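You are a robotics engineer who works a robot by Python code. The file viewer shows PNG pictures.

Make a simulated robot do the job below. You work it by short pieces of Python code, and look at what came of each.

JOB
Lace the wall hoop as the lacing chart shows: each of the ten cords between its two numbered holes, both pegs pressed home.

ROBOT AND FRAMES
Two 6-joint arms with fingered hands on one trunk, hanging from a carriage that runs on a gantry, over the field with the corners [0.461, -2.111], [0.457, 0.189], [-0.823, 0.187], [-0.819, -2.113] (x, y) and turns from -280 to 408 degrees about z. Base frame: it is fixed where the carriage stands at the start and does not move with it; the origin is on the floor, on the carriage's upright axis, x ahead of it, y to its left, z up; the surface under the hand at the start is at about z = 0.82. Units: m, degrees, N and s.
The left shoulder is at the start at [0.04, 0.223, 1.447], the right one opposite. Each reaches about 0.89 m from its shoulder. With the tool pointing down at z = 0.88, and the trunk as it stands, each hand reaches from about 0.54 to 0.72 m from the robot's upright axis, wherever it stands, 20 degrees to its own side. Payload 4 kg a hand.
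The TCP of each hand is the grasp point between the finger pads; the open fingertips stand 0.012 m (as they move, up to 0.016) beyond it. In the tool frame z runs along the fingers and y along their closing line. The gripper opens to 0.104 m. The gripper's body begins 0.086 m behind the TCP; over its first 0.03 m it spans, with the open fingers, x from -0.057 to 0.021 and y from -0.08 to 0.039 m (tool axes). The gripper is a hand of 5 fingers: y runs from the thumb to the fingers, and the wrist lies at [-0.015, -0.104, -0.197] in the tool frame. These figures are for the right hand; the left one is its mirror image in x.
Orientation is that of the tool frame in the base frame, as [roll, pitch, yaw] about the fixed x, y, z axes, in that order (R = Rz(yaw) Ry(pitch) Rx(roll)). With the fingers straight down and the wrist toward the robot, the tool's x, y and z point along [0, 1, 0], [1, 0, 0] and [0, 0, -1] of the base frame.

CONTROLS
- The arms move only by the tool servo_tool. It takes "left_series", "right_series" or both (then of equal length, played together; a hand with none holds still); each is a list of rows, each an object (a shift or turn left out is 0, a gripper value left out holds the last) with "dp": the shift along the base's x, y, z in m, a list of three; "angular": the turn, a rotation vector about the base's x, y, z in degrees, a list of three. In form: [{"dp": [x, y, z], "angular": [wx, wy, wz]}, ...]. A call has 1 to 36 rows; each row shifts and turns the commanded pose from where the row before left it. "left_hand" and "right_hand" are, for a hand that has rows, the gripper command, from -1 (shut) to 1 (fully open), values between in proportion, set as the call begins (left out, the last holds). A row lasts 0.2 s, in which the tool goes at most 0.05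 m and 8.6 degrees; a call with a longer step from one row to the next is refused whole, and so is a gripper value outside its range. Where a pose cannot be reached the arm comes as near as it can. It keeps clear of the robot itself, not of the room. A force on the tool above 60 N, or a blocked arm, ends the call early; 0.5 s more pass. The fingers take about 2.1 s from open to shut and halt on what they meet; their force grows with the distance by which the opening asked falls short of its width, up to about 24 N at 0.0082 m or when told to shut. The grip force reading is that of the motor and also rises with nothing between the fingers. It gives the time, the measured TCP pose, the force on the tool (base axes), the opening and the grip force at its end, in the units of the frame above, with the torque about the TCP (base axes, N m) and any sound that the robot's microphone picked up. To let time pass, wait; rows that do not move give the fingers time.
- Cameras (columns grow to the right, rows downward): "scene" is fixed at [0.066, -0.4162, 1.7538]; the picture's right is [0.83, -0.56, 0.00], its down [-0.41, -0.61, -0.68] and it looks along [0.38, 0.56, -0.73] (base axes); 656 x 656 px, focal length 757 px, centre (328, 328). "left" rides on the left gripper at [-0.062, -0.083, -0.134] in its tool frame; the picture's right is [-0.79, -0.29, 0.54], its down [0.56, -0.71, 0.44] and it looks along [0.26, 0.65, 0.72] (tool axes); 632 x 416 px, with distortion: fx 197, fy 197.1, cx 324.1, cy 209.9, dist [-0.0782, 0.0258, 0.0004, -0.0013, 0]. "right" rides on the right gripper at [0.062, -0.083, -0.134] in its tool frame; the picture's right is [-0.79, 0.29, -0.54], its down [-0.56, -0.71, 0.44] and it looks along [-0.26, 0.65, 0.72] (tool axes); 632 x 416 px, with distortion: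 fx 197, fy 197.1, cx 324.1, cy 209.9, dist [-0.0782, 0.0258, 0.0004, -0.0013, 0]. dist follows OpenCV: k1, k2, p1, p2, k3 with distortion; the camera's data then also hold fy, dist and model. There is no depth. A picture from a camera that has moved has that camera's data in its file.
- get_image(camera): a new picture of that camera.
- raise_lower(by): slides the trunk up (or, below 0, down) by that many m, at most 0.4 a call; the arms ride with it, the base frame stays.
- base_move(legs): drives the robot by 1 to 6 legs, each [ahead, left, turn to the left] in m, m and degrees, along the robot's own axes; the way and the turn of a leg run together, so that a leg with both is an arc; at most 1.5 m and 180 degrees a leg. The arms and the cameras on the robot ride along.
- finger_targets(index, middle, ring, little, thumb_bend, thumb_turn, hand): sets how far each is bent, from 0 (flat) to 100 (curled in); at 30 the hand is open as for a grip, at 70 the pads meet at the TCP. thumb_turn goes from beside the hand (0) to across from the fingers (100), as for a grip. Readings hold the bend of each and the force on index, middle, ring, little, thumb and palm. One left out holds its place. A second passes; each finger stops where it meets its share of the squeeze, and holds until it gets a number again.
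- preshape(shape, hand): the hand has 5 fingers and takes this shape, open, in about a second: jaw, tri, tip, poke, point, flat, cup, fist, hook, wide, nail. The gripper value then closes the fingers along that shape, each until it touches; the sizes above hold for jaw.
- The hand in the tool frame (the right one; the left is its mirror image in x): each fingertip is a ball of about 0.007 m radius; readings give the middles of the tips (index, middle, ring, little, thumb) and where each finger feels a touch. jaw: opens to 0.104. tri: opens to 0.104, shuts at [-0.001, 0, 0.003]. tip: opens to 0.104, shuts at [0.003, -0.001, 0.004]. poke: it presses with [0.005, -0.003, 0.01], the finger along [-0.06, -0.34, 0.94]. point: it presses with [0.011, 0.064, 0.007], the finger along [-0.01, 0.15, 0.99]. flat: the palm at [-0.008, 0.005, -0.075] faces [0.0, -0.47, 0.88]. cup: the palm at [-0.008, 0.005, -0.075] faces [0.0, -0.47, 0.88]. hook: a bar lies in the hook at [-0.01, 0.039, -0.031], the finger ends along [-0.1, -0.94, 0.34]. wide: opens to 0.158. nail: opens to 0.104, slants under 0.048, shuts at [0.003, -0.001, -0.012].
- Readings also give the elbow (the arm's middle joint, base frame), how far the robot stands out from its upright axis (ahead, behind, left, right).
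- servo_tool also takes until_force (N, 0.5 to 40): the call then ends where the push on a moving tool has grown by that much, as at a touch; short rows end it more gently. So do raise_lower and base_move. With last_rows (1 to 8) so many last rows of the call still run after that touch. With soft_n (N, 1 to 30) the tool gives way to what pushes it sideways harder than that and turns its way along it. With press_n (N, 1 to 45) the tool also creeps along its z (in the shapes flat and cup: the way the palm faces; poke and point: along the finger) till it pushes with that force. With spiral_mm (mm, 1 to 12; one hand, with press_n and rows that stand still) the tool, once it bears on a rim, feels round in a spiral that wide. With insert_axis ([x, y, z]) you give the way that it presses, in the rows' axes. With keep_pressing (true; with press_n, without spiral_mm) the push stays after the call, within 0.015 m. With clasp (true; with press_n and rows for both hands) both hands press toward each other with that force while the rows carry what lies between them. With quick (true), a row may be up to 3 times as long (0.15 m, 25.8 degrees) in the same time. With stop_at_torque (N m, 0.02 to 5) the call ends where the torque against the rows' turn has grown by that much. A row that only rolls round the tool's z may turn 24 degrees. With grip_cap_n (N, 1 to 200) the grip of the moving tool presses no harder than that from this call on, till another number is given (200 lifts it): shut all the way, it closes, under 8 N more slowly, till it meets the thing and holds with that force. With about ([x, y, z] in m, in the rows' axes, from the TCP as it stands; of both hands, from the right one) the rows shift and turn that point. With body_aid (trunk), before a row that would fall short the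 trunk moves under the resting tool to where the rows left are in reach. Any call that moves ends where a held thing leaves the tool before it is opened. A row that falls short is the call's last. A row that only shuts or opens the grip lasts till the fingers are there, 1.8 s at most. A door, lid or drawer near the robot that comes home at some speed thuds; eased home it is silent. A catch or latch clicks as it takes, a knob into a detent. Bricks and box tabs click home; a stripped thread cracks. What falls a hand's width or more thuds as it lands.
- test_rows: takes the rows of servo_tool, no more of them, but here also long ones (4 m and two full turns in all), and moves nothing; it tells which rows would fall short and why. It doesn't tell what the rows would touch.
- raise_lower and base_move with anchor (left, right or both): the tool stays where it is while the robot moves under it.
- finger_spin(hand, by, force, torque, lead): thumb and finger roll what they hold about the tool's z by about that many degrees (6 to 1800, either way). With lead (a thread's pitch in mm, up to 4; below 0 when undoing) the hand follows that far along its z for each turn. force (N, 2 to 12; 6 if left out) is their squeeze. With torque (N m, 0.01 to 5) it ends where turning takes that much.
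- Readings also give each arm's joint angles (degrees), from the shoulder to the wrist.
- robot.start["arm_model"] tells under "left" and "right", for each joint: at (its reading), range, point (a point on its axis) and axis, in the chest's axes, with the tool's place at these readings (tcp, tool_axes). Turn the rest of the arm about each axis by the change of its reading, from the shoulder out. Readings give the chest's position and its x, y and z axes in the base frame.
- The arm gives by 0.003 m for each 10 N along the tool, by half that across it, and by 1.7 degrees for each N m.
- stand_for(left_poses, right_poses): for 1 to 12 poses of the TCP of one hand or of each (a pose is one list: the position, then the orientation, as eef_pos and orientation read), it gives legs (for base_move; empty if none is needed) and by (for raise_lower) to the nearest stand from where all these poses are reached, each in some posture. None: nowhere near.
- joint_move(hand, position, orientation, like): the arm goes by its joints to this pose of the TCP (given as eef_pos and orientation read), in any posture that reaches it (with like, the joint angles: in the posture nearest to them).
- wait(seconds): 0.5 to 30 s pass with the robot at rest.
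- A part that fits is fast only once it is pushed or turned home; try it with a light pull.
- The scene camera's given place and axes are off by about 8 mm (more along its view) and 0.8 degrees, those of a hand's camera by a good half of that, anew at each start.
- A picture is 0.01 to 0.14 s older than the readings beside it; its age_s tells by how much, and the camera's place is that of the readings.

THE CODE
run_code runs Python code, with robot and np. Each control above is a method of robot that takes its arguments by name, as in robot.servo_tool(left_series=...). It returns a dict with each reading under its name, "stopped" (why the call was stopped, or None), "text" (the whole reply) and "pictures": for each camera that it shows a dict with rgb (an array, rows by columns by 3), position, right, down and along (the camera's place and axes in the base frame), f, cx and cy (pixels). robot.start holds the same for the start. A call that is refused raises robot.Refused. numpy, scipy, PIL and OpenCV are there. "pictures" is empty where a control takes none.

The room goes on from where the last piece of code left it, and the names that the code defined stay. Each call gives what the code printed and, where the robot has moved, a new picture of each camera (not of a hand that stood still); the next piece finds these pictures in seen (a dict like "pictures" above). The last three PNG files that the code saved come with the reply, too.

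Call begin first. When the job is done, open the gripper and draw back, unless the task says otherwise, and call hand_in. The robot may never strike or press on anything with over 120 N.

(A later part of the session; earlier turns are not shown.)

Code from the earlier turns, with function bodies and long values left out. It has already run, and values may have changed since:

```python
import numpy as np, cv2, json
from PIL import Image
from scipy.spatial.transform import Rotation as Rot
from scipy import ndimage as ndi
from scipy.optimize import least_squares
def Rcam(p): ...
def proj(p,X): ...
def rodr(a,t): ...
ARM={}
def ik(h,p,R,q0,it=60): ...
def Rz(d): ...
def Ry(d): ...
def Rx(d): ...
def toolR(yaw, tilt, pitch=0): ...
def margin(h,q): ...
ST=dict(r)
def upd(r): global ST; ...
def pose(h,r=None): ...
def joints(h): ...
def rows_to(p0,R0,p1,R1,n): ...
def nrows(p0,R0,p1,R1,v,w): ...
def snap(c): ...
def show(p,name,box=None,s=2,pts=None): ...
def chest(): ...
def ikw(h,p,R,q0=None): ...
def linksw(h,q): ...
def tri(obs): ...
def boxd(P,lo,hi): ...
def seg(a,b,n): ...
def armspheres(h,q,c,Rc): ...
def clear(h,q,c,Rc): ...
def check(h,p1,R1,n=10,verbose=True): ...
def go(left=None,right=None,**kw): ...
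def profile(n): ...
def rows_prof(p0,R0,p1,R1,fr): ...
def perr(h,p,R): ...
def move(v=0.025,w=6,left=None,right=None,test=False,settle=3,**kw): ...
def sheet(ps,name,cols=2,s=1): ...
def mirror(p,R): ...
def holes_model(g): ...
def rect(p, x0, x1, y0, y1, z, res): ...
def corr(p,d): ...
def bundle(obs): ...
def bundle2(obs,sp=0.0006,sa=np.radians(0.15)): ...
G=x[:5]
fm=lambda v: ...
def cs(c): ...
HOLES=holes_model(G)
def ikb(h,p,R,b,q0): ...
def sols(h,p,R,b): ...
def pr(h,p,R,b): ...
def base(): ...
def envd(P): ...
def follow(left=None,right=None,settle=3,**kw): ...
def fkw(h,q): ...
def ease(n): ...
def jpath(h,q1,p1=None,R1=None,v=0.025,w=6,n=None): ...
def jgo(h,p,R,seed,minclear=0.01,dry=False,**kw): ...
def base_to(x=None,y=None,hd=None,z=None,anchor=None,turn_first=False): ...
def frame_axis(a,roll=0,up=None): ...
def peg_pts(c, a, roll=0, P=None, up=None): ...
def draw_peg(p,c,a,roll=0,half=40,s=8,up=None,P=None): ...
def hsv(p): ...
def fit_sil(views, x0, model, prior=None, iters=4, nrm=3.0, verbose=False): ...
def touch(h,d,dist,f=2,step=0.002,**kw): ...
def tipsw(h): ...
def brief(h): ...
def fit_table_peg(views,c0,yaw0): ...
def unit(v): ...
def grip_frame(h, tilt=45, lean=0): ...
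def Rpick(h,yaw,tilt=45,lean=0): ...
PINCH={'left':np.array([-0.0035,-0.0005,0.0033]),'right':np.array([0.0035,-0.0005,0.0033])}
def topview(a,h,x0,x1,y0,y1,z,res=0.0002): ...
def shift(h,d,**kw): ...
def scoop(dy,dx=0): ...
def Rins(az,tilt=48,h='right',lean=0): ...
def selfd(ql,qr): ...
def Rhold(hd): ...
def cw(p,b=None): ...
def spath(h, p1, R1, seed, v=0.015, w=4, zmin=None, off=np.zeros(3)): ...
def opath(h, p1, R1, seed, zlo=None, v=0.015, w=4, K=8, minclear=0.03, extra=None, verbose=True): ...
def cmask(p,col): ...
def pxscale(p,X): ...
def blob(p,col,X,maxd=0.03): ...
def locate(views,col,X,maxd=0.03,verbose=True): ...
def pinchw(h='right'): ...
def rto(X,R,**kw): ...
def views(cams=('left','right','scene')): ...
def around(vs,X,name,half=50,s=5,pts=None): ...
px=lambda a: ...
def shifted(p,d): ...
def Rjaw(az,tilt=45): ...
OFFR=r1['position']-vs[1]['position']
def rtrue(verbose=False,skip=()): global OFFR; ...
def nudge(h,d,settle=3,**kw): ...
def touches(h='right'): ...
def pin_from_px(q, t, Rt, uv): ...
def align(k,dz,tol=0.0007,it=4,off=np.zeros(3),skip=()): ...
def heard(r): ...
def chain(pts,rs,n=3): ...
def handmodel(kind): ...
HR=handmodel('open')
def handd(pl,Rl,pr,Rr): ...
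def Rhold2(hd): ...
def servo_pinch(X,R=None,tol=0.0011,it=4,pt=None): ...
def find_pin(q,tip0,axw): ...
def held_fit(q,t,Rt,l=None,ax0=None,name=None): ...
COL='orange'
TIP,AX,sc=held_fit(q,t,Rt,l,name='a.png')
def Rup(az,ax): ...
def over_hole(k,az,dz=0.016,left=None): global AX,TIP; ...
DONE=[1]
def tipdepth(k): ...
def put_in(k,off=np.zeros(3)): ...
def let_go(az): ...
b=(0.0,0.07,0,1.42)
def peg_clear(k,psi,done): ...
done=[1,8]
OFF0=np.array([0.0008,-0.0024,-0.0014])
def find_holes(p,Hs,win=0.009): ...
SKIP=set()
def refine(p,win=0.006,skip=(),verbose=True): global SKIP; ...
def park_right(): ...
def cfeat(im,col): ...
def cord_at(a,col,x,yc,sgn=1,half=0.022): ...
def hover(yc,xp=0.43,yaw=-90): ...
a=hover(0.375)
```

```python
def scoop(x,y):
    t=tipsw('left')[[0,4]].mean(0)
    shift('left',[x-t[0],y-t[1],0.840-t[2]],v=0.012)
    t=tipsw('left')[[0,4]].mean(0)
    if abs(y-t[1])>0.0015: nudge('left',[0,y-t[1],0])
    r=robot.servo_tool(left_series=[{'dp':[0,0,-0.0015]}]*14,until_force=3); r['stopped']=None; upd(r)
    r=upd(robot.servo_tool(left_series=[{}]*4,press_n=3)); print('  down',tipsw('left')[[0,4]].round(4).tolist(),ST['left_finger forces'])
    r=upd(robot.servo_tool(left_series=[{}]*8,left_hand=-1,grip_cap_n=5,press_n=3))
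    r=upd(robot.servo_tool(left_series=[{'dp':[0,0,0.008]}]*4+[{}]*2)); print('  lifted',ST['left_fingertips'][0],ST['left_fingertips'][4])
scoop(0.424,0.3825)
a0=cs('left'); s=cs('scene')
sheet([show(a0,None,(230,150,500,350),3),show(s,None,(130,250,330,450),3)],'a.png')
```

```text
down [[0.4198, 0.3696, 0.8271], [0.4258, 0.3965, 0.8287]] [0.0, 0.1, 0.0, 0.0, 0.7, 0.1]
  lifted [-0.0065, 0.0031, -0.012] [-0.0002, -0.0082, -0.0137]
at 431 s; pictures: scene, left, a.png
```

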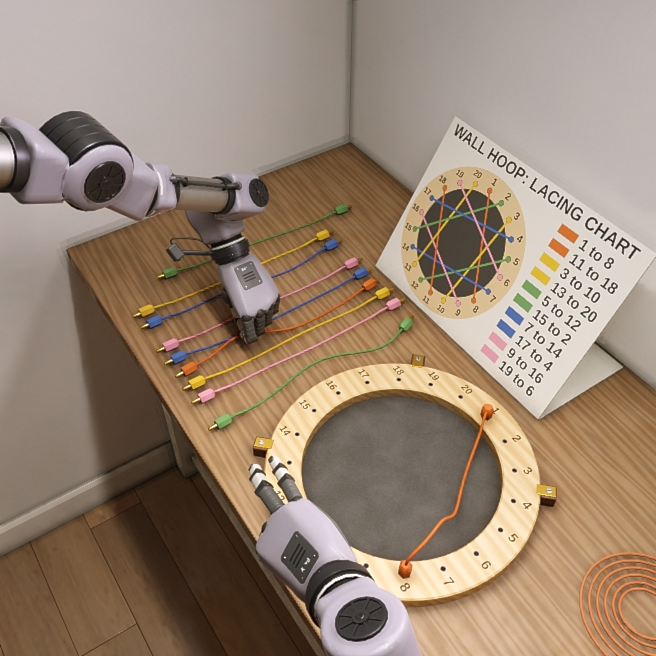

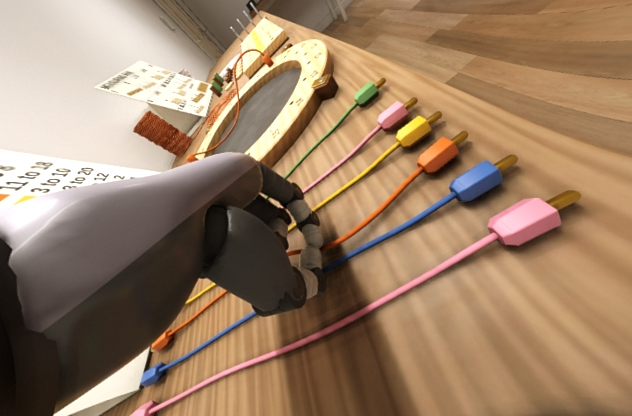

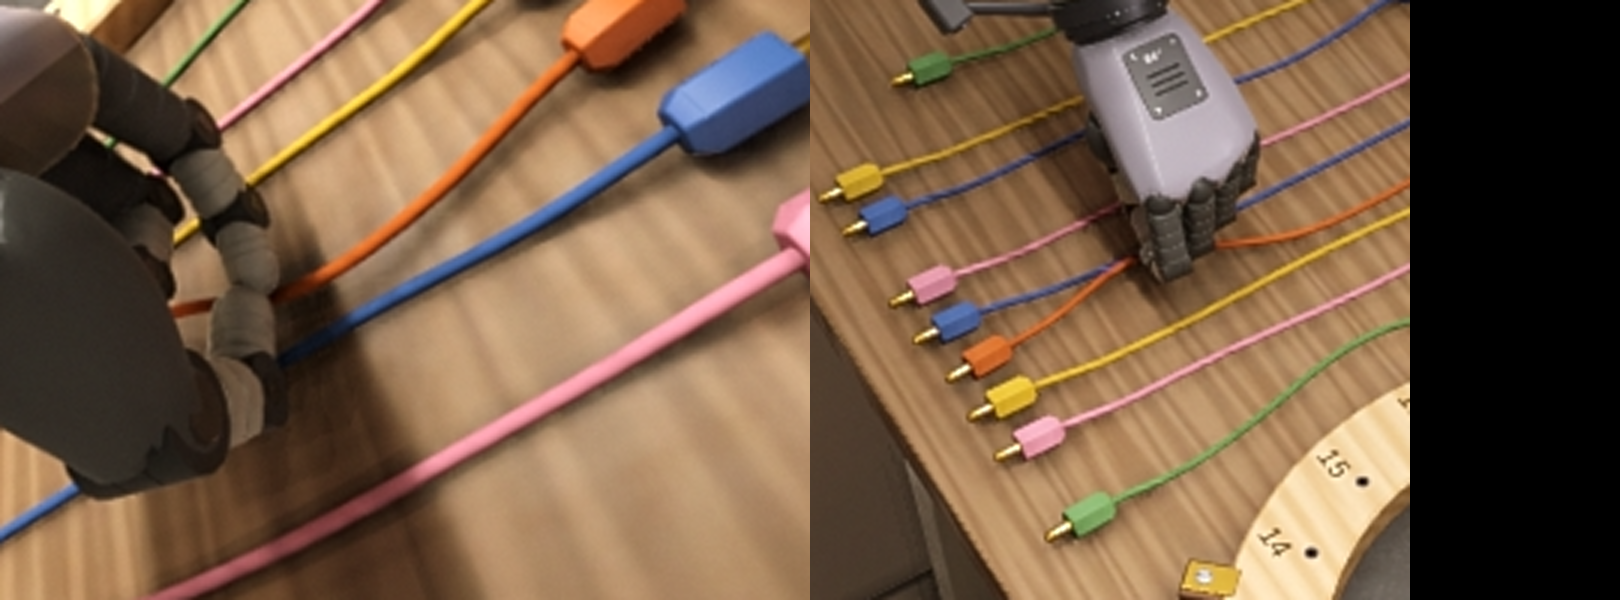

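```python
def lift_cord():
    p,R=pose('left'); yaw=np.degrees(np.arctan2(R[1,1],R[0,1]))
    if yaw<0: W=[(p*[1,1,0]+[0.015,0,0.97],toolR(-55,-10)),(p*[1,1,0]+[0.04,-0.01,1.14],toolR(-25,-55,-5))]
    else: W=[(p*[1,1,0]+[-0.015,0,0.97],toolR(65,-18)),(p*[1,1,0]+[-0.03,-0.01,1.14],toolR(25,-55,-5))]
    for w in W: go(left=w,v=0.013,w=4,settle=0 if w is W[0] else 2)
    L,ok=opath('left',cw([0.44,0.10,1.185]),Rhold2(base()[2]),[20,10,90,85,-100,0],K=4,v=0.015,w=4); assert ok
    follow(left=L)
def stand_B(k,hd,cx=0.47):
    xy=HOLES[k-1][:2]-Rz(hd)[:2,:2]@[cx,0.0]; xy=np.minimum(xy,[0.12,0.183])
    print('base',base_to(xy[0],xy[1],hd,1.41))
    b=base(); loc=Rz(-b[2])[:2,:2]@(HOLES[k-1][:2]-b[:2])
    go(left=(cw([min(loc[0],0.47)-0.015,-0.003,1.18]),Rhold2(b[2])),v=0.01,w=3); upd(robot.wait(seconds=2.5)); print('  hole in chest frame',loc,joints('left').round())
OFFB=np.array([0.009,0.002,-0.25]); OFFA=np.array([-0.0195,0.019,-0.08])
def see_hanging(name=None):
    pl=pose('left')[0]; Rb=Rz(base()[2]); l=refine(cs('left'),verbose=False); s=cs('scene'); q,t,Rt=rtrue()
    B,e=locate([l,q,s],COL,pl+Rb@OFFB,maxd=0.035); A,e=locate([l,q,s],COL,pl+Rb@OFFA,maxd=0.03)
    print('  offsets',None if B is None else (Rb.T@(B-pl)).round(4),None if A is None else (Rb.T@(A-pl)).round(4))
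    if name: around([l,q,s],pl+[0,0,-0.17],name,90,3,np.array([x for x in (B,A) if x is not None]+[pl]))
    return B,A,l
lift_cord(); stand_B(18,10)
B,A_,l=see_hanging('a.png')
```

```text
left IKFAIL q [  35.   25.   46. -121.   83. -172.] margin 0 clear -0.004 wally 10
Traceback (most recent call last):
  File "code74", line 21, in <module>
    lift_cord(); stand_B(18,10)
    ~~~~~~~~~^^
  File "code74", line 6, in lift_cord
    for w in W: go(left=w,v=0.013,w=4,settle=0 if w is W[0] else 2)
                ~~^^^^^^^^^^^^^^^^^^^^^^^^^^^^^^^^^^^^^^^^^^^^^^^^^
  File "code9", line 39, in go
    check(h,p0 if t[0] is None else t[0],R0 if t[1] is None else t[1]); raise RuntimeError('check failed')
                                                                        ^^^^^^^^^^^^^^^^^^^^^^^^^^^^^^^^^^
RuntimeError: check failed
at 431 s; pictures: none, as the robot has not moved
```

```python
print(ST['text'])
print(joints('left'),linksw('left',joints('left')),clear('left',joints('left'),*chest()))
pr('left',pose('left')[0],pose('left')[1],base())
pr('left',pose('left')[0]-[0,0,0.033],pose('left')[1],base())
```

```text
t: 430.4
left_eef_pos: [0.428, 0.3828, 0.8275]
left_orientation: [-179.8, -0.1, 0.0]
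left_contact_force: [-0.2, -0.2, 1.2]
left_moment: [0.01, 0.02, -0.02]
left_grip_width: 0.0
left_gripper_force: 5.2
left_shape: nail
left_bend: [76.0, 100.0, 100.0, 100.0, 55.0, 100.0]
left_finger forces: [0.0, 0.0, 0.0, 0.0, 0.1, 0.1]
left_fingertips: [[-0.0065, 0.0031, -0.012], [0.0103, -0.0029, -0.0568], [0.0273, -0.0051, -0.0641], [0.0427, -0.0083, -0.0684], [-0.0002, -0.0082, -0.0137]]
left_joint angles: [54.4, 12.0, 0.0, 2.1, 45.6, -72.4, -121.2]
left_elbow: [0.2421, 0.3776, 1.2484]
left hand out of reach, approached as far as the arm can: row 2 (row 2: joint 3 at its end (1 is at the shoulder); short by 0.005 m and 0.0 degrees)
right_eef_pos: [0.2732, -0.0613, 0.9992]
right_orientation: [165.7, 42.5, -162.0]
right_contact_force: [-0.9, -0.6, -0.5]
right_moment: [-0.01, 0.01, -0.02]
right_grip_width: 0.0344
right_gripper_force: 0.1
right_shape: fingers
right_bend: [57.0, 100.0, 10.0, 9.0, 52.0, 100.0]
right_finger forces: [0.0, 0.0, 0.0, 0.0, 0.0, 0.0]
right_fingertips: [[0.0075, 0.0236, 0.004], [-0.01, -0.0068, -0.0579], [-0.0341, 0.0856, -0.0129], [-0.0584, 0.0682, -0.0284], [0.0006, -0.0246, 0.0028]]
right_joint angles: [-12.1, 23.9, 0.0, 102.7, -94.9, 75.5, 47.6]
right_elbow: [-0.0823, -0.2826, 1.1057]
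left joints allow a turn about the tool's z of: [0.0, 0.0]
trunk travel left (down, up): [-0.672, 0.128]
robot x, y, heading: [-0.0907, 0.0785, 0.5]
stands out: [0.617, 0.094, 0.46, 0.427]
chest position: [-0.0885, 0.0794, 1.4193]
chest axes: [[1.0, 0.0093, 0.0], [-0.0093, 1.0, 0.0], [0.0, 0.0, 1.0]]
[  54.4   12.     2.1   45.6  -72.4 -121.2] [[-0.0499  0.2322  1.4193]
 [-0.0506  0.3028  1.4193]
 [ 0.24    0.3771  1.248 ]
 [ 0.3038  0.3984  1.1695]
 [ 0.4423  0.4865  1.0242]
 [ 0.4423  0.4536  0.9801]
 [ 0.4271  0.3829  0.8266]] (0.03372433709653545, 'table', 17)
left [0.428 0.383 0.828] [-0.0907  0.0785  0.5     1.4193]
     [  39.   12.   34.   46.  -83. -109.] m20 0.035 table 17
left [0.428 0.383 0.794] [-0.0907  0.0785  0.5     1.4193]
at 431 s; pictures: none, as the robot has not moved
```

```python
r=upd(robot.raise_lower(by=0.12)); p,R=pose('left'); print(p,joints('left'))
def jmove(h,p,R,seed):
    q,ok=ikw(h,p,R,seed); assert ok
    return upd(robot.joint_move(hand=h,position=[float(a) for a in p],orientation=[float(a) for a in Rot.from_matrix(R).as_euler('xyz',degrees=True)],like=[float(a) for a in np.insert(q,2,0)]))
r=jmove('left',p+[0.005,0,0.03],R,[34,12,48,46,-89,-101]); print(pose('left')[0],joints('left'),ST['left_fingertips'][0])
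s=cs('scene')
```

```text
[0.4268 0.3824 0.9466] [  54.4   11.9    2.2   45.6  -72.4 -121.2]
[0.4306 0.3822 0.9774] [  33.8   13.1   48.3   47.3  -89.6 -101.8] [-0.0065, 0.0031, -0.012]
at 435 s; pictures: scene, right, left
```

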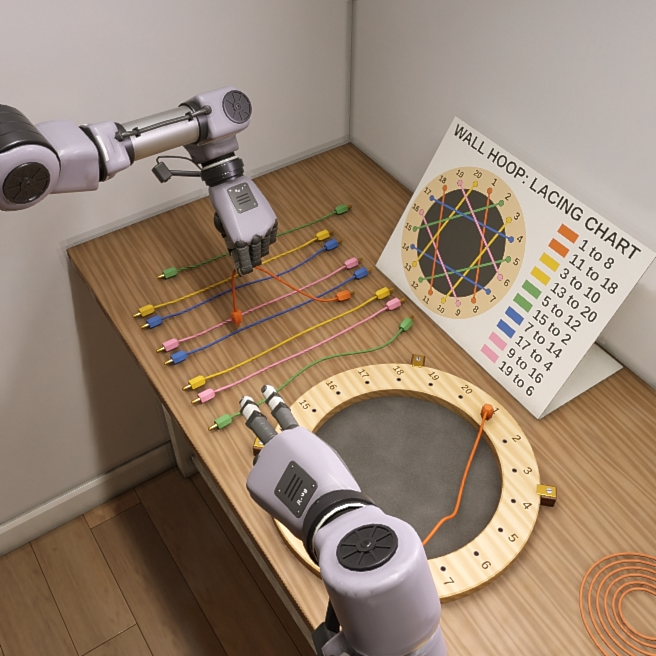

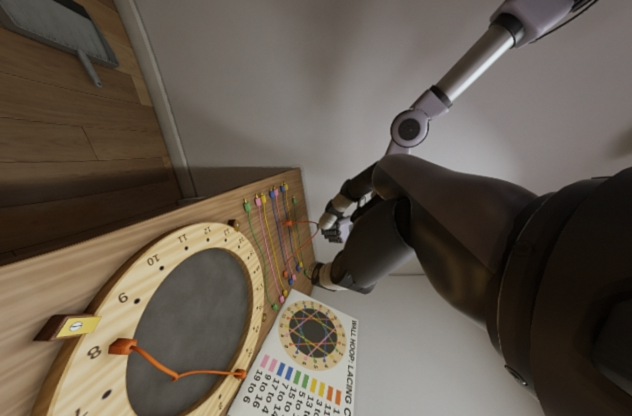

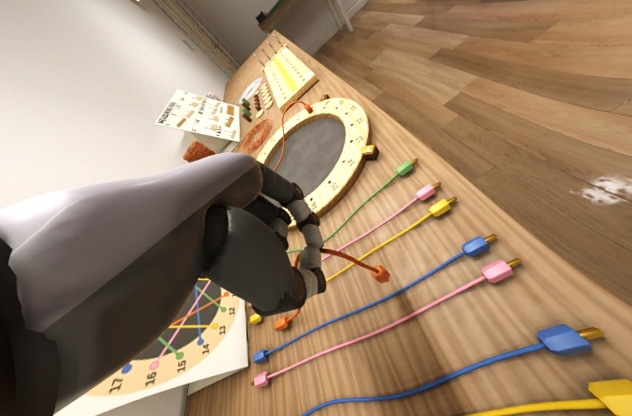

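```python
for h in ARM: ARM[h]['rng'][2,0]=24
def lift_cord():
    p,R=pose('left'); yaw=np.degrees(np.arctan2(R[1,1],R[0,1]))
    if yaw<0: W=[(p*[1,1,0]+[0.015,0,max(0.97,p[2]+0.02)],toolR(-55,-10)),(p*[1,1,0]+[0.04,-0.01,1.14],toolR(-25,-50,-5))]
    else: W=[(p*[1,1,0]+[-0.015,0,0.97],toolR(65,-18)),(p*[1,1,0]+[-0.03,-0.01,1.14],toolR(25,-55,-5))]
    for w in W: go(left=w,v=0.013,w=4,settle=0 if w is W[0] else 2)
    L,ok=opath('left',cw([0.44,0.10,1.185]),Rhold2(base()[2]),[20,10,90,85,-100,0],K=4,v=0.015,w=4); assert ok
    follow(left=L)
r=upd(robot.raise_lower(by=-0.08,anchor='left')); print(pose('left')[0],pose('right')[0],joints('left'))
lift_cord()
go(right=(cw([0.34,-0.15,1.02]),None))
def stand_B(k,hd,cx=0.47):
    xy=HOLES[k-1][:2]-Rz(hd)[:2,:2]@[cx,0.0]; xy=np.minimum(xy,[0.12,0.183])
    print('base',base_to(xy[0],xy[1],hd,None))
    dz=1.41-base()[3]
    if abs(dz)>0.008: upd(robot.raise_lower(by=float(dz),anchor='both'))
    b=base(); loc=Rz(-b[2])[:2,:2]@(HOLES[k-1][:2]-b[:2])
    go(left=(cw([min(loc[0],0.47)-0.015,-0.003,1.18]),Rhold2(b[2])),v=0.01,w=3); upd(robot.wait(seconds=2.5)); print('  hole in chest frame',loc,joints('left').round())
stand_B(18,10)
B,A_,l=see_hanging('a.png')
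```

```text
[0.4329 0.382  0.9765] [ 0.273  -0.0611  1.0387] [  29.4   15.6   70.1   51.3 -101.4  -88.7]
left opath n 18 margin 13 clear 0.128 wally 10 zmin 1.142 x 0.35..0.47 [  22.   13.   95.   99. -102.    6.]
base [0.1108 0.0764 9.5    1.4595]
  hole in chest frame [0.4717 0.0035] [  26.   -3.   98.   84. -104.   13.]
[('left', ([219.9, 377.7], 301)), ('right', ([303.6, 265.9], 435)), ('scene', ([401.9, 339.7], 403))]
  -> [0.5725 0.1576 0.9322] [0.7, 1.2, 1.9]
[('left', ([287.3, 330.3], 196)), ('right', None), ('scene', None)]
  offsets [ 0.014   0.0057 -0.2471] None
at 461 s; pictures: scene, right, left, a.png
```

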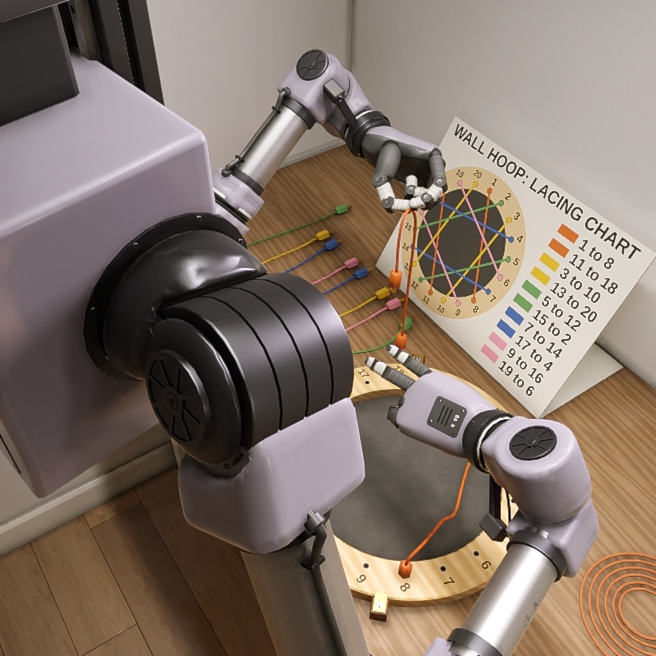

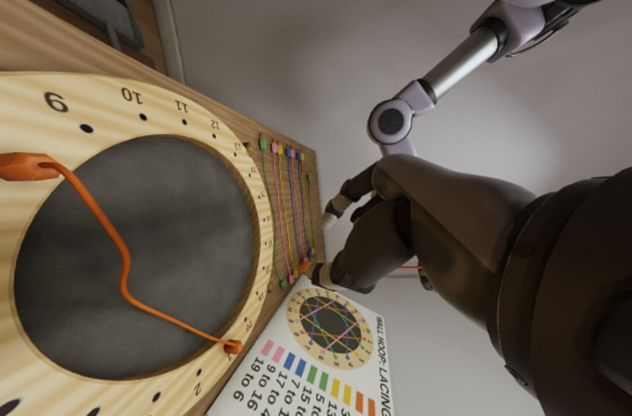

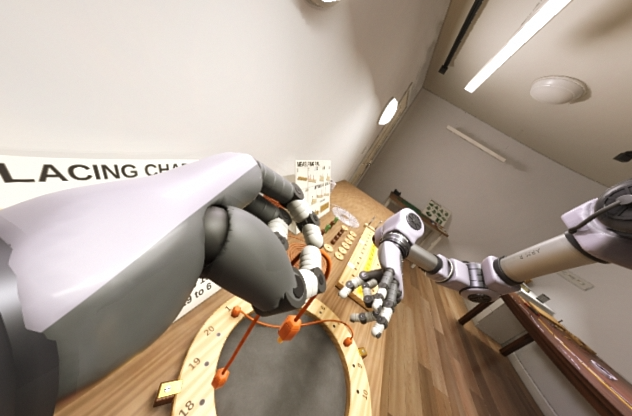

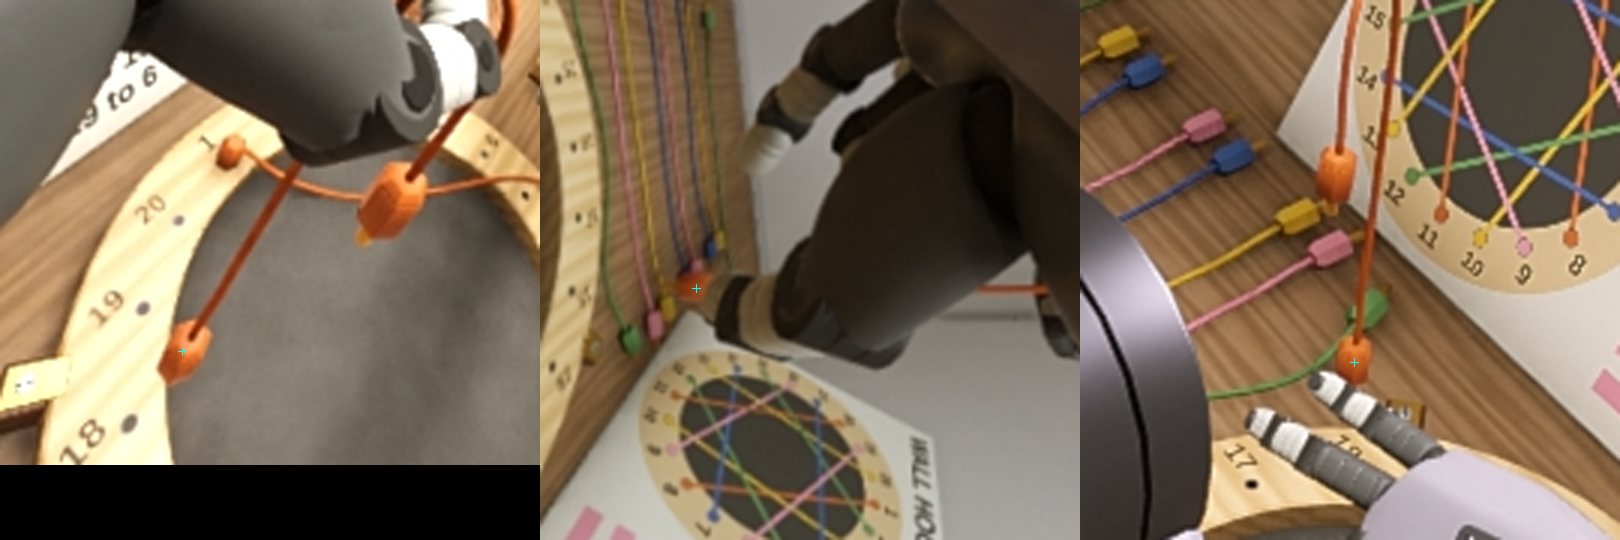

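```python
print(tri([(l,(287.3,330.3)),(cs('scene'),(396,281))])[0]-pose('left')[0])
def newpic(l):
    q=dict(l); q['rgb']=snap(l['cam'])['rgb']; return q
def take(X,az,l,tilt=45,up=0.002,name='a.png'):
    global TIP,AX
    R=Rins(az,tilt); fw=Rz(az)@[1,0,0]
    if ST['right_fingertips'][4][1]<-0.03 or ST['right_fingertips'][0][1]<0.021 or ST['right_fingertips'][4][1]>-0.021:
        upd(robot.finger_targets(index=58,thumb_bend=58,hand='right')); upd(robot.wait(seconds=0.8))
    p1=X-OFFR-0.07*(Rz(12)@fw)
    if pinchw()[2]>X[2]+0.02: rto(p1*[1,1,0]+[0,0,pinchw()[2]-0.02]-0.03*fw,R,v=0.02,settle=0)
    rto(p1,R,v=0.015,settle=0)
    rto(X-OFFR-0.026*(Rz(20)@fw),R,v=0.007); upd(robot.wait(seconds=0.6))
    l=newpic(l); q,t,Rt=rtrue(); o=[(p,blob(p,COL,X,0.012)) for p in (l,q)]; X2=X
    ob=[(p,b[0]) for p,b in o if b is not None and b[2]>210]
    f=lambda Y:np.concatenate([(proj(p,Y)[0]-u)/0.6 for p,u in ob]+[(Y-X)/0.0025])
    X2=least_squares(f,X,x_scale=0.001).x; print('  peg',X2,'moved mm',((X2-X)*1000).round(1),[(p['cam'],None if b is None else round(b[2])) for p,b in o])
    assert np.linalg.norm(X2-X)<0.007 and ob
    d=X2+[0,0,up]-(t+Rt@PINCH['right']); pr_,Rr=pose('right'); hd_=handd(*pose('left'),pr_+d,Rr); print('  hand gap %.3f'%hd_); assert hd_>0.002
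    shift('right',d,v=0.005); q,t,Rt=servo_pinch(X2+[0,0,up])
    b=blob(q,COL,X2,0.012); dev=None if b is None else np.linalg.norm(b[0]-proj(q,X2)[0]); print('  peg off by px',dev); assert dev is not None and dev<4.5
    upd(robot.finger_targets(index=63,thumb_bend=64,hand='right')); upd(robot.wait(seconds=0.6))
    upd(robot.finger_targets(index=88,thumb_bend=68,hand='right')); upd(robot.wait(seconds=1.8))
    print('  grip',ST['right_finger forces'],ST['right_fingertips'][0],ST['right_fingertips'][4],ST['right_grip_width'])
    l=newpic(l); q,t,Rt=rtrue(); TIP,AX,sc=held_fit(q,t,Rt,l if l is not None else None,name=name)
    assert min(ST['right_finger forces'][0],ST['right_finger forces'][4])>5 and sc>0.3 and (Rt@AX)[2]<-0.97
take(B,45,l)
```

```text
[-0.0183 -0.0038 -0.1008]
OFF right [ 0.0017  0.0009 -0.0034] [-0.   0.3  0.4] []
  peg [0.574  0.1539 0.9335] moved mm [ 1.5 -3.7  1.3] [('left', 389), ('right', 447)]
  hand gap 0.119
  servo err mm [-0.1  0.5  0.8] steps 0
  peg off by px 0.2916035545660969
  grip [12.2, 0.0, 0.1, 0.0, 12.2, 0.0] [0.0073, 0.0118, 0.0021] [-0.0009, -0.0125, 0.0038] 0.0098
code64:5: RuntimeWarning: divide by zero encountered in divide
  R_,G_,B_=im[...,0],im[...,1],im[...,2]; sat=(R_-B_)/(R_+1); hue=(G_-B_)/(R_-B_+1)
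  held: pin score 0.59 edges [15, 23] cost 0.36 axis [-0.083 -0.034 -0.996] grip-centre mm [ 0.8 -1.2 -0.1]
at 475 s; pictures: scene, right, a.png
```

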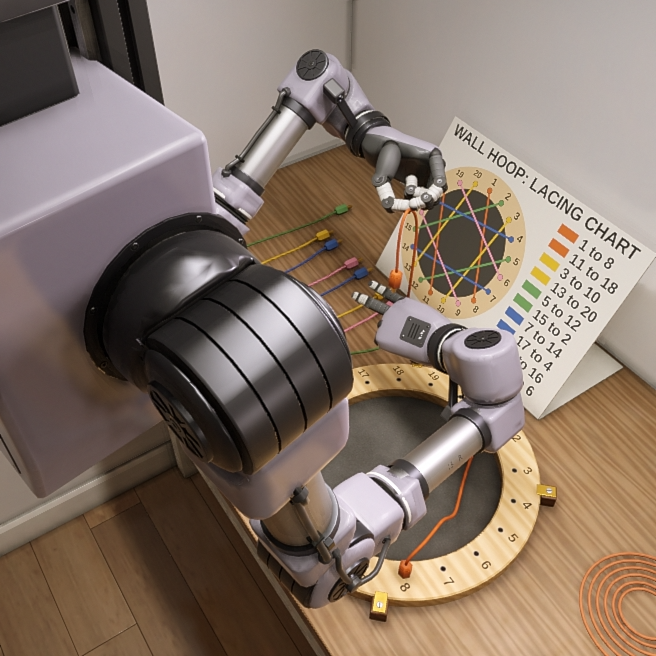

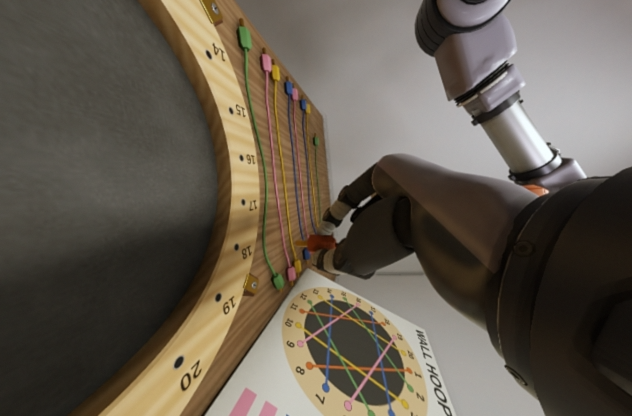

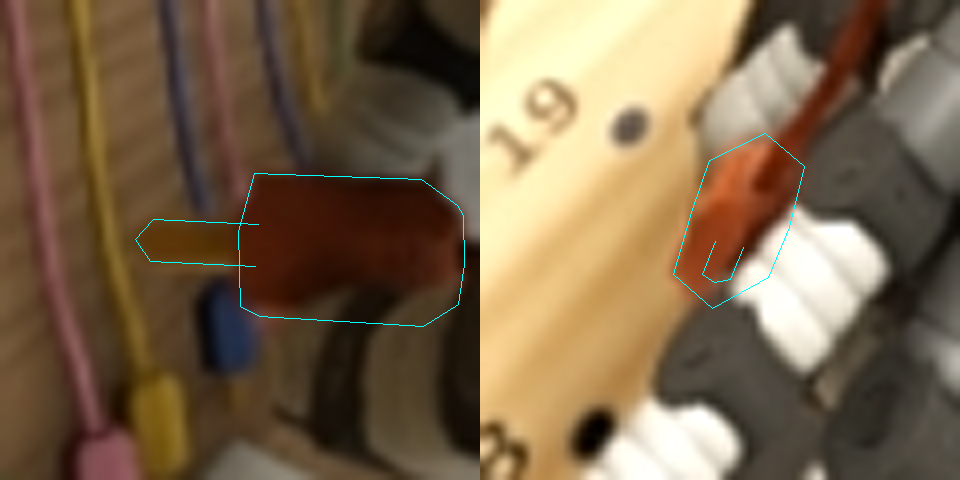

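```python
import warnings; warnings.filterwarnings('ignore')
def quiet(r):
    r=dict(r); r['why']=r['stopped']; r['stopped']=None; return upd(r)
def push(d,f,step=0.0008):
    n=min(36,int(np.ceil(d/step))); return quiet(robot.servo_tool(right_series=[{'dp':[0,0,-d/n]}]*n,until_force=f))
def seat(k,az):
    ims=[]; cam=Rz(az+25)@[1,0,0]; side=Rz(az+115)@[1,0,0]; sn=False
    for off in [0*cam,0.002*cam,-0.002*cam,0.004*cam,-0.004*cam]:
        q0,t,Rt=servo_pinch(HOLES[k-1]+[0,0,0.005]+off,pt=TIP,tol=0.0009)
        r=push(0.018,4.5); sn=bool(heard(r)); d,q1=tipdepth(k)
        if d[2]>-5.5 and abs(ST['right_contact_force'][2])<3.0 and d[2]>2: r=push(0.014,4.5); d,q1=tipdepth(k)
        print('  first push',d.round(1),ST['right_contact_force'],heard(r))
        if d[2]<-5.5: break
        if d[2]<-2.5:
            r=push(0.006,5); d,q1=tipdepth(k); print('  second push',d.round(1),ST['right_contact_force'])
            if d[2]<-6.5: break
        ims=[q0,q1]; around(ims,HOLES[k-1]+[0,0,0.014],'c.png',28,8,HOLES[k-1])
        nudge('right',[0,0,0.005-d[2]/1000]); raise RuntimeError('not entered')
    ims=[q0,q1]
    r=push(0.006,13); sn|=bool(heard(r))
    for i in range(7):
        if sn: break
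        r=nudge('right',[0,0,-0.002]); sn=bool(heard(r)); d,q=tipdepth(k); F=np.array(ST['right_mean force']); print('   ',d.round(1),F,heard(r))
        if F[2]>17 or d[2]<-18.5: break
        if np.hypot(F[0],F[1])>2.5 and not sn: nudge('right',np.r_[F[:2],0]*0.00015)
    if sn: r=nudge('right',[0,0,-0.0012]); 
    d,q=tipdepth(k); ims.append(q); F=np.array(ST['right_mean force']); print('  end',d.round(1),F,'SNAP' if sn else 'no snap')
    nudge('right',[0,0,min(0.004,max(0,F[2]-1)*0.0003)])
    quiet(robot.finger_targets(index=60,thumb_bend=65,hand='right')); quiet(robot.wait(seconds=0.5))
    quiet(robot.servo_tool(right_series=[{'dp':[0,0,0.003]}]*3+[{}]*2))
    quiet(robot.finger_targets(index=58,thumb_bend=59,hand='right'))
    if k not in DONE: DONE.append(k)
    q,t,Rt=rtrue(); print('  open',ST['right_fingertips'][0],ST['right_fingertips'][4],ST['right_finger forces'],ST['right_contact_force'])
    ims=[show(p,None,np.r_[proj(p,HOLES[k-1]+[0,0,0.014])[0]-26,proj(p,HOLES[k-1]+[0,0,0.014])[0]+26],7,proj(p,HOLES[k-1])) for p in ims]
    sheet(ims+[draw_peg(q,HOLES[k-1]+[0,0,0.0115],[0,0,-1],half=26,s=7)],'b.png',4)
    return sn
def back_off(az,d=0.05,up=0.025):
    shift('right',-d*(Rz(az+15)@[1,0,0])+[0,0,up],v=0.01)
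def with_left(k,az):
    # the left hand follows so that the cord stays a little slack
    pl,Rl=pose('left'); R=Rup(az,AX); p,_=pose('right'); tgt=HOLES[k-1]+[0,0,0.016]-OFFR-R@TIP; d=tgt-p
    dl=Rz(-base()[2])@d; dl[1]=max(dl[1],-0.003); dl=Rz(base()[2])@dl
    over_hole(k,az,left=((pl+dl*[1,1,0]+[0,0,-0.015],Rl),(pl+dl+[0,0,-0.04],Rl)))
q,t,Rt=rtrue(); TIP,AX,sc=held_fit(q,t,Rt,None)
with_left(18,45)
if seat(18,45): back_off(45)
```

```text
held: pin score 0.60 edges [13] cost 0.29 axis [-0.053  0.022 -0.998] grip-centre mm [ 0.9 -0.9 -0.1]
  right holes [14, 15, 16, 17, 18, 19, 20] shift [ 1.9 -3.1 -1.5] res 0.06
  held: pin score 0.68 edges [29] cost 0.22 axis [ 0.013  0.028 -1.   ] grip-centre mm [ 1.3  0.3 -0.2]
  tip-hole mm [ 1.9  0.1 16.6] [   6.   -4.   70. -120.   71.   30.]
  servo err mm [-0.5  0.7 -0.2] steps 3
  first push [-0.1 -0.  -0.2] [-0.3, 0.2, 2.0] []
Traceback (most recent call last):
  File "code79", line 47, in <module>
    if seat(18,45): back_off(45)
       ~~~~^^^^^^^
  File "code79", line 19, in seat
    nudge('right',[0,0,0.005-d[2]/1000]); raise RuntimeError('not entered')
                                          ^^^^^^^^^^^^^^^^^^^^^^^^^^^^^^^^^
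RuntimeError: not entered
at 487 s; pictures: scene, right, left, c.png
```

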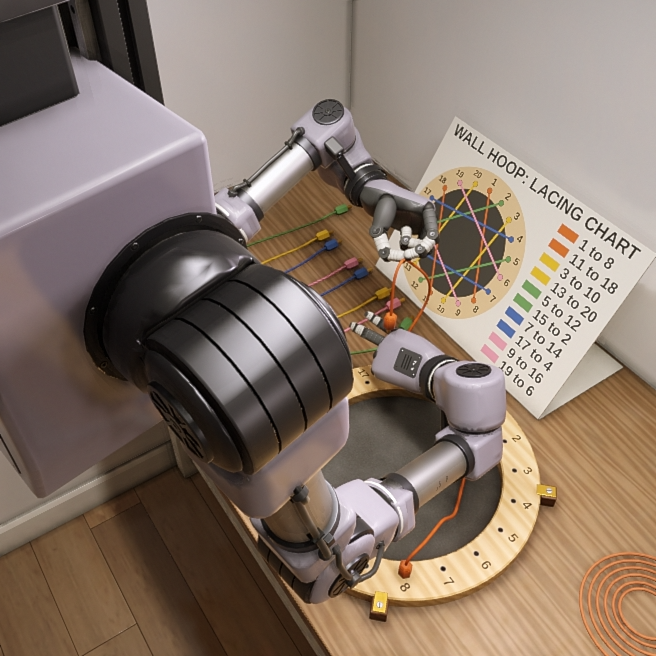

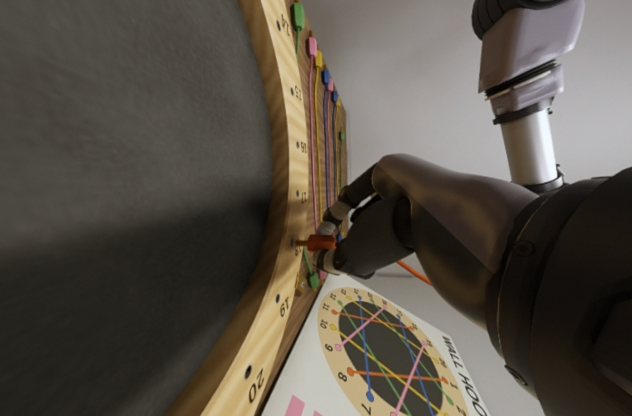

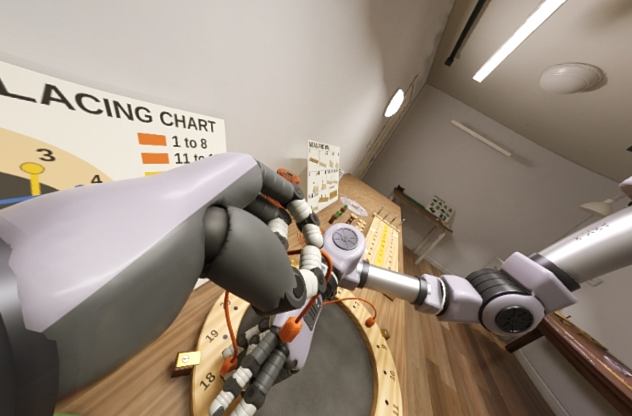

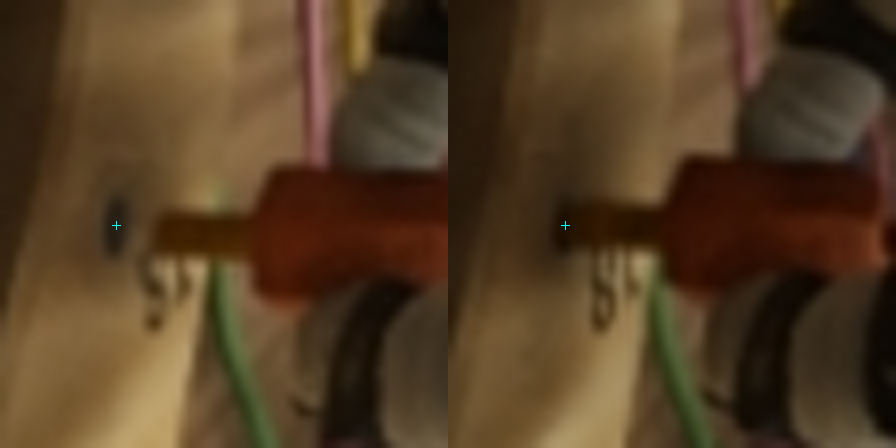

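```python
def seat(k,az,offs=(0,2,-2,4,-4)):
    global TIP,AX
    ims=[]; cam=Rz(az+25)@[1,0,0]; sn=False; ok=False
    for n_,o in enumerate(offs):
        if n_:
            q,t,Rt=rtrue(); T2,A2,sc=held_fit(q,t,Rt,None,ax0=AX)
            if sc>0.35: dT=Rt@(T2-TIP); dT-=(dT@cam)*cam; TIP=TIP+Rt.T@dT
        q0,t,Rt=servo_pinch(HOLES[k-1]+[0,0,0.005]+cam*o/1000,pt=TIP,tol=0.0009)
        r=push(0.018,4.5); sn=bool(heard(r)); d,q1=tipdepth(k)
        if d[2]>2: r=push(0.014,4.5); d,q1=tipdepth(k)
        print('  offset',o,'push',d.round(1),ST['right_contact_force'],heard(r))
        if -5.5<=d[2]<-1.8:
            r=push(0.007,5); d,q1=tipdepth(k); print('  second push',d.round(1),ST['right_contact_force'])
        if d[2]<-5.5: ok=True; break
        around([q0,q1],HOLES[k-1]+[0,0,0.014],'c.png',28,8,HOLES[k-1])
        nudge('right',[0,0,0.007-d[2]/1000])
    assert ok,'not entered'
    ims=[q0,q1]
    r=push(0.006,13); sn|=bool(heard(r))
    for i in range(7):
        if sn: break
        r=nudge('right',[0,0,-0.002]); sn=bool(heard(r)); d,q=tipdepth(k); F=np.array(ST['right_mean force']); print('   ',d.round(1),F,heard(r))
        if F[2]>17 or d[2]<-18.5: break
        if np.hypot(F[0],F[1])>2.5 and not sn: nudge('right',np.r_[F[:2],0]*0.00015)
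    if sn: r=nudge('right',[0,0,-0.0012]); 
    d,q=tipdepth(k); ims.append(q); F=np.array(ST['right_mean force']); print('  end',d.round(1),F,'SNAP' if sn else 'no snap')
    nudge('right',[0,0,min(0.004,max(0,F[2]-1)*0.0003)])
    quiet(robot.finger_targets(index=60,thumb_bend=65,hand='right')); quiet(robot.wait(seconds=0.5))
    quiet(robot.servo_tool(right_series=[{'dp':[0,0,0.003]}]*3+[{}]*2))
    quiet(robot.finger_targets(index=58,thumb_bend=59,hand='right'))
    if k not in DONE: DONE.append(k)
    q,t,Rt=rtrue(); print('  open',ST['right_fingertips'][0],ST['right_fingertips'][4],ST['right_finger forces'],ST['right_contact_force'])
    ims=[show(p,None,np.r_[proj(p,HOLES[k-1]+[0,0,0.014])[0]-26,proj(p,HOLES[k-1]+[0,0,0.014])[0]+26],7,proj(p,HOLES[k-1])) for p in ims]
    sheet(ims+[draw_peg(q,HOLES[k-1]+[0,0,0.0115],[0,0,-1],half=26,s=7)],'b.png',4)
    return sn
if seat(18,45,(2,-2,4,-4)): back_off(45)
```

```text
servo err mm [-0.4 -0.6  0.4] steps 2
  offset 2 push [ 0.   3.3 -0.3] [-0.5, -0.1, 1.9] []
  held: pin score 0.65 edges [29] cost 0.19 axis [ 0.001  0.004 -1.   ] grip-centre mm [ 1.5 -0.5 -0.3]
  servo err mm [-0.4  0.3  0.1] steps 3
  offset -2 push [-0.5 -1.5 -8.4] [-0.5, -0.7, 1.2] []
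    [ -0.2  -0.8 -14.8] [-2.43 -1.3   6.52] ['heard: snap']
  end [ -0.4  -0.9 -14.9] [-1.32 -1.47  7.69] SNAP
  open [0.0084, 0.0233, 0.0038] [0.0003, -0.0226, 0.0028] [0.0, 0.0, 0.0, 0.0, 0.0, 0.0] [1.0, 0.4, -0.1]
OFF right [-0.0017  0.0005 -0.003 ] [0. 0. 0.] []
at 518 s; pictures: scene, right, c.png, b.png
```

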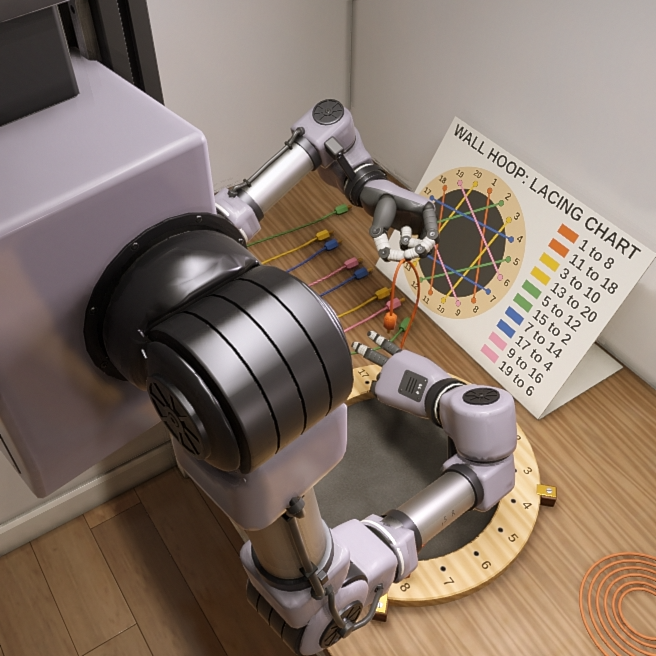

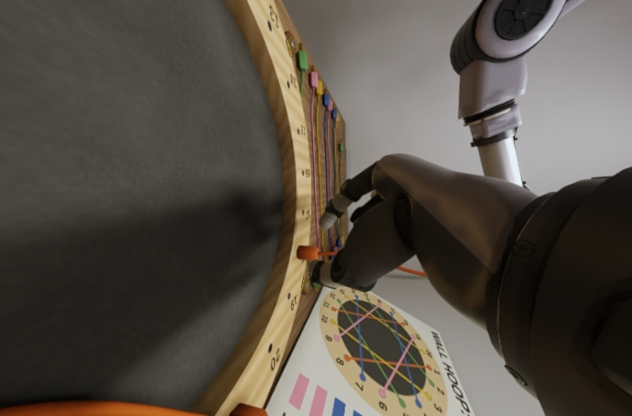

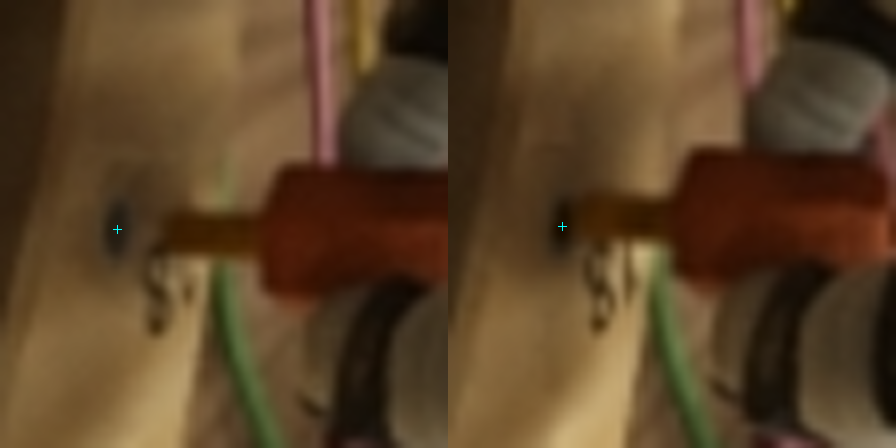

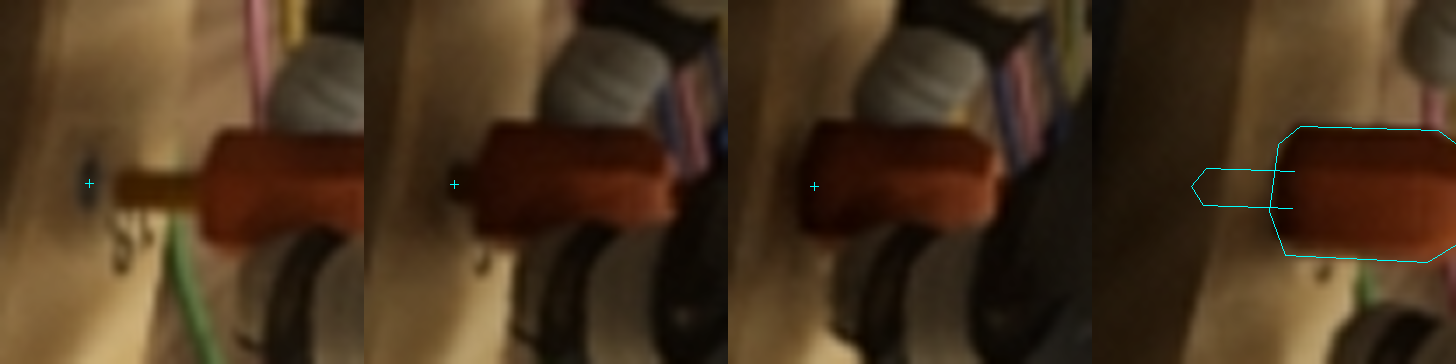

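```python
def station(kB,kA,dist=0.125,hd=None,cx=0.42):
    b=base(); hd=b[2] if hd is None else hd
    pr_,Rr=pose('right'); go(right=(cw([0.33,-0.12,0.965]),Rins(b[2]+50,45)),v=0.018)
    pl,Rl=pose('left'); shift('left',[0,0,1.05-pl[2]],v=0.008)
    X=HOLES[kB-1][:2]+dist*unit(HOLES[kA-1]-HOLES[kB-1])[:2]
    xy=np.minimum(X-Rz(hd)[:2,:2]@[cx,-0.003],[0.12,0.183]); loc=Rz(-hd)[:2,:2]@(X-xy); loc[1]=max(loc[1],-0.005)
    # half of the arm's share first, so that the cord is never drawn tight
    l0=Rz(-b[2])[:2,:2]@(pl[:2]-b[:2]); go(left=(cw([*(l0+loc)/2,1.05]),Rhold2(b[2])),v=0.008)
    mid=xy+Rz(hd)[:2,:2]@((l0+loc)/2); assert np.linalg.norm(mid-HOLES[kB-1][:2])<0.15
    print('base',base_to(xy[0],xy[1],hd))
    go(left=(cw([*loc,0.928-OFFA[2]]),Rhold2(base()[2])),v=0.008); upd(robot.wait(seconds=2.0)); print('  left',pose('left')[0],joints('left').round())
def see_A(name=None):
    pl=pose('left')[0]; Rb=Rz(base()[2]); l=refine(cs('left'),verbose=False); s=cs('scene'); q,t,Rt=rtrue(); X=pl+Rb@OFFA
    o=[(p,blob(p,COL,X,0.025)) for p in (l,q,s)]; ob=[(p,b[0]) for p,b in o if b is not None and b[2]>200]
    X2=least_squares(lambda Y:np.concatenate([(proj(p,Y)[0]-u)/0.8 for p,u in ob]+[(Y-X)/0.01]),X,x_scale=0.001,loss='soft_l1').x
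    print('  A',X2,'offset',(Rb.T@(X2-pl)).round(4),[(p['cam'],round(float(np.linalg.norm(proj(p,X2)[0]-u)),1)) for p,u in ob])
    if name: around([l,q,s],X2,name,50,4,X2)
    return X2,l,len(ob)
OFFA=Rz(-9.5)@np.array([-0.0183,-0.0038,-0.1008])
station(18,11)
A_,l,n=see_A('c.png')
if n>=2: take(A_,base()[2]+52,l)
```

```text
base [0.0533 0.0356 9.7    1.4103]
  left [0.4689 0.1053 1.0302] [  18.   -3.   83.   80. -101.  -11.]
  A [0.4487 0.1058 0.9325] offset [-0.0198  0.0039 -0.0977] [('left', 0.5), ('scene', 0.9)]
  peg [0.4488 0.1037 0.9344] moved mm [ 0.1 -2.   1.9] [('left', 430), ('right', 420)]
  hand gap 0.017
  servo err mm [ 0.3 -0.4  0. ] steps 1
  peg off by px 0.42488038730405664
  grip [13.0, 0.0, 0.0, 0.1, 13.0, 0.1] [0.0064, 0.0109, 0.0022] [0.0001, -0.0133, 0.0048] 0.0099
  held: pin score 0.63 edges [25, 17] cost 0.16 axis [-0.081  0.05  -0.995] grip-centre mm [2.2 0.2 1.2]
at 543 s; pictures: scene, right, left, c.png, a.png
```

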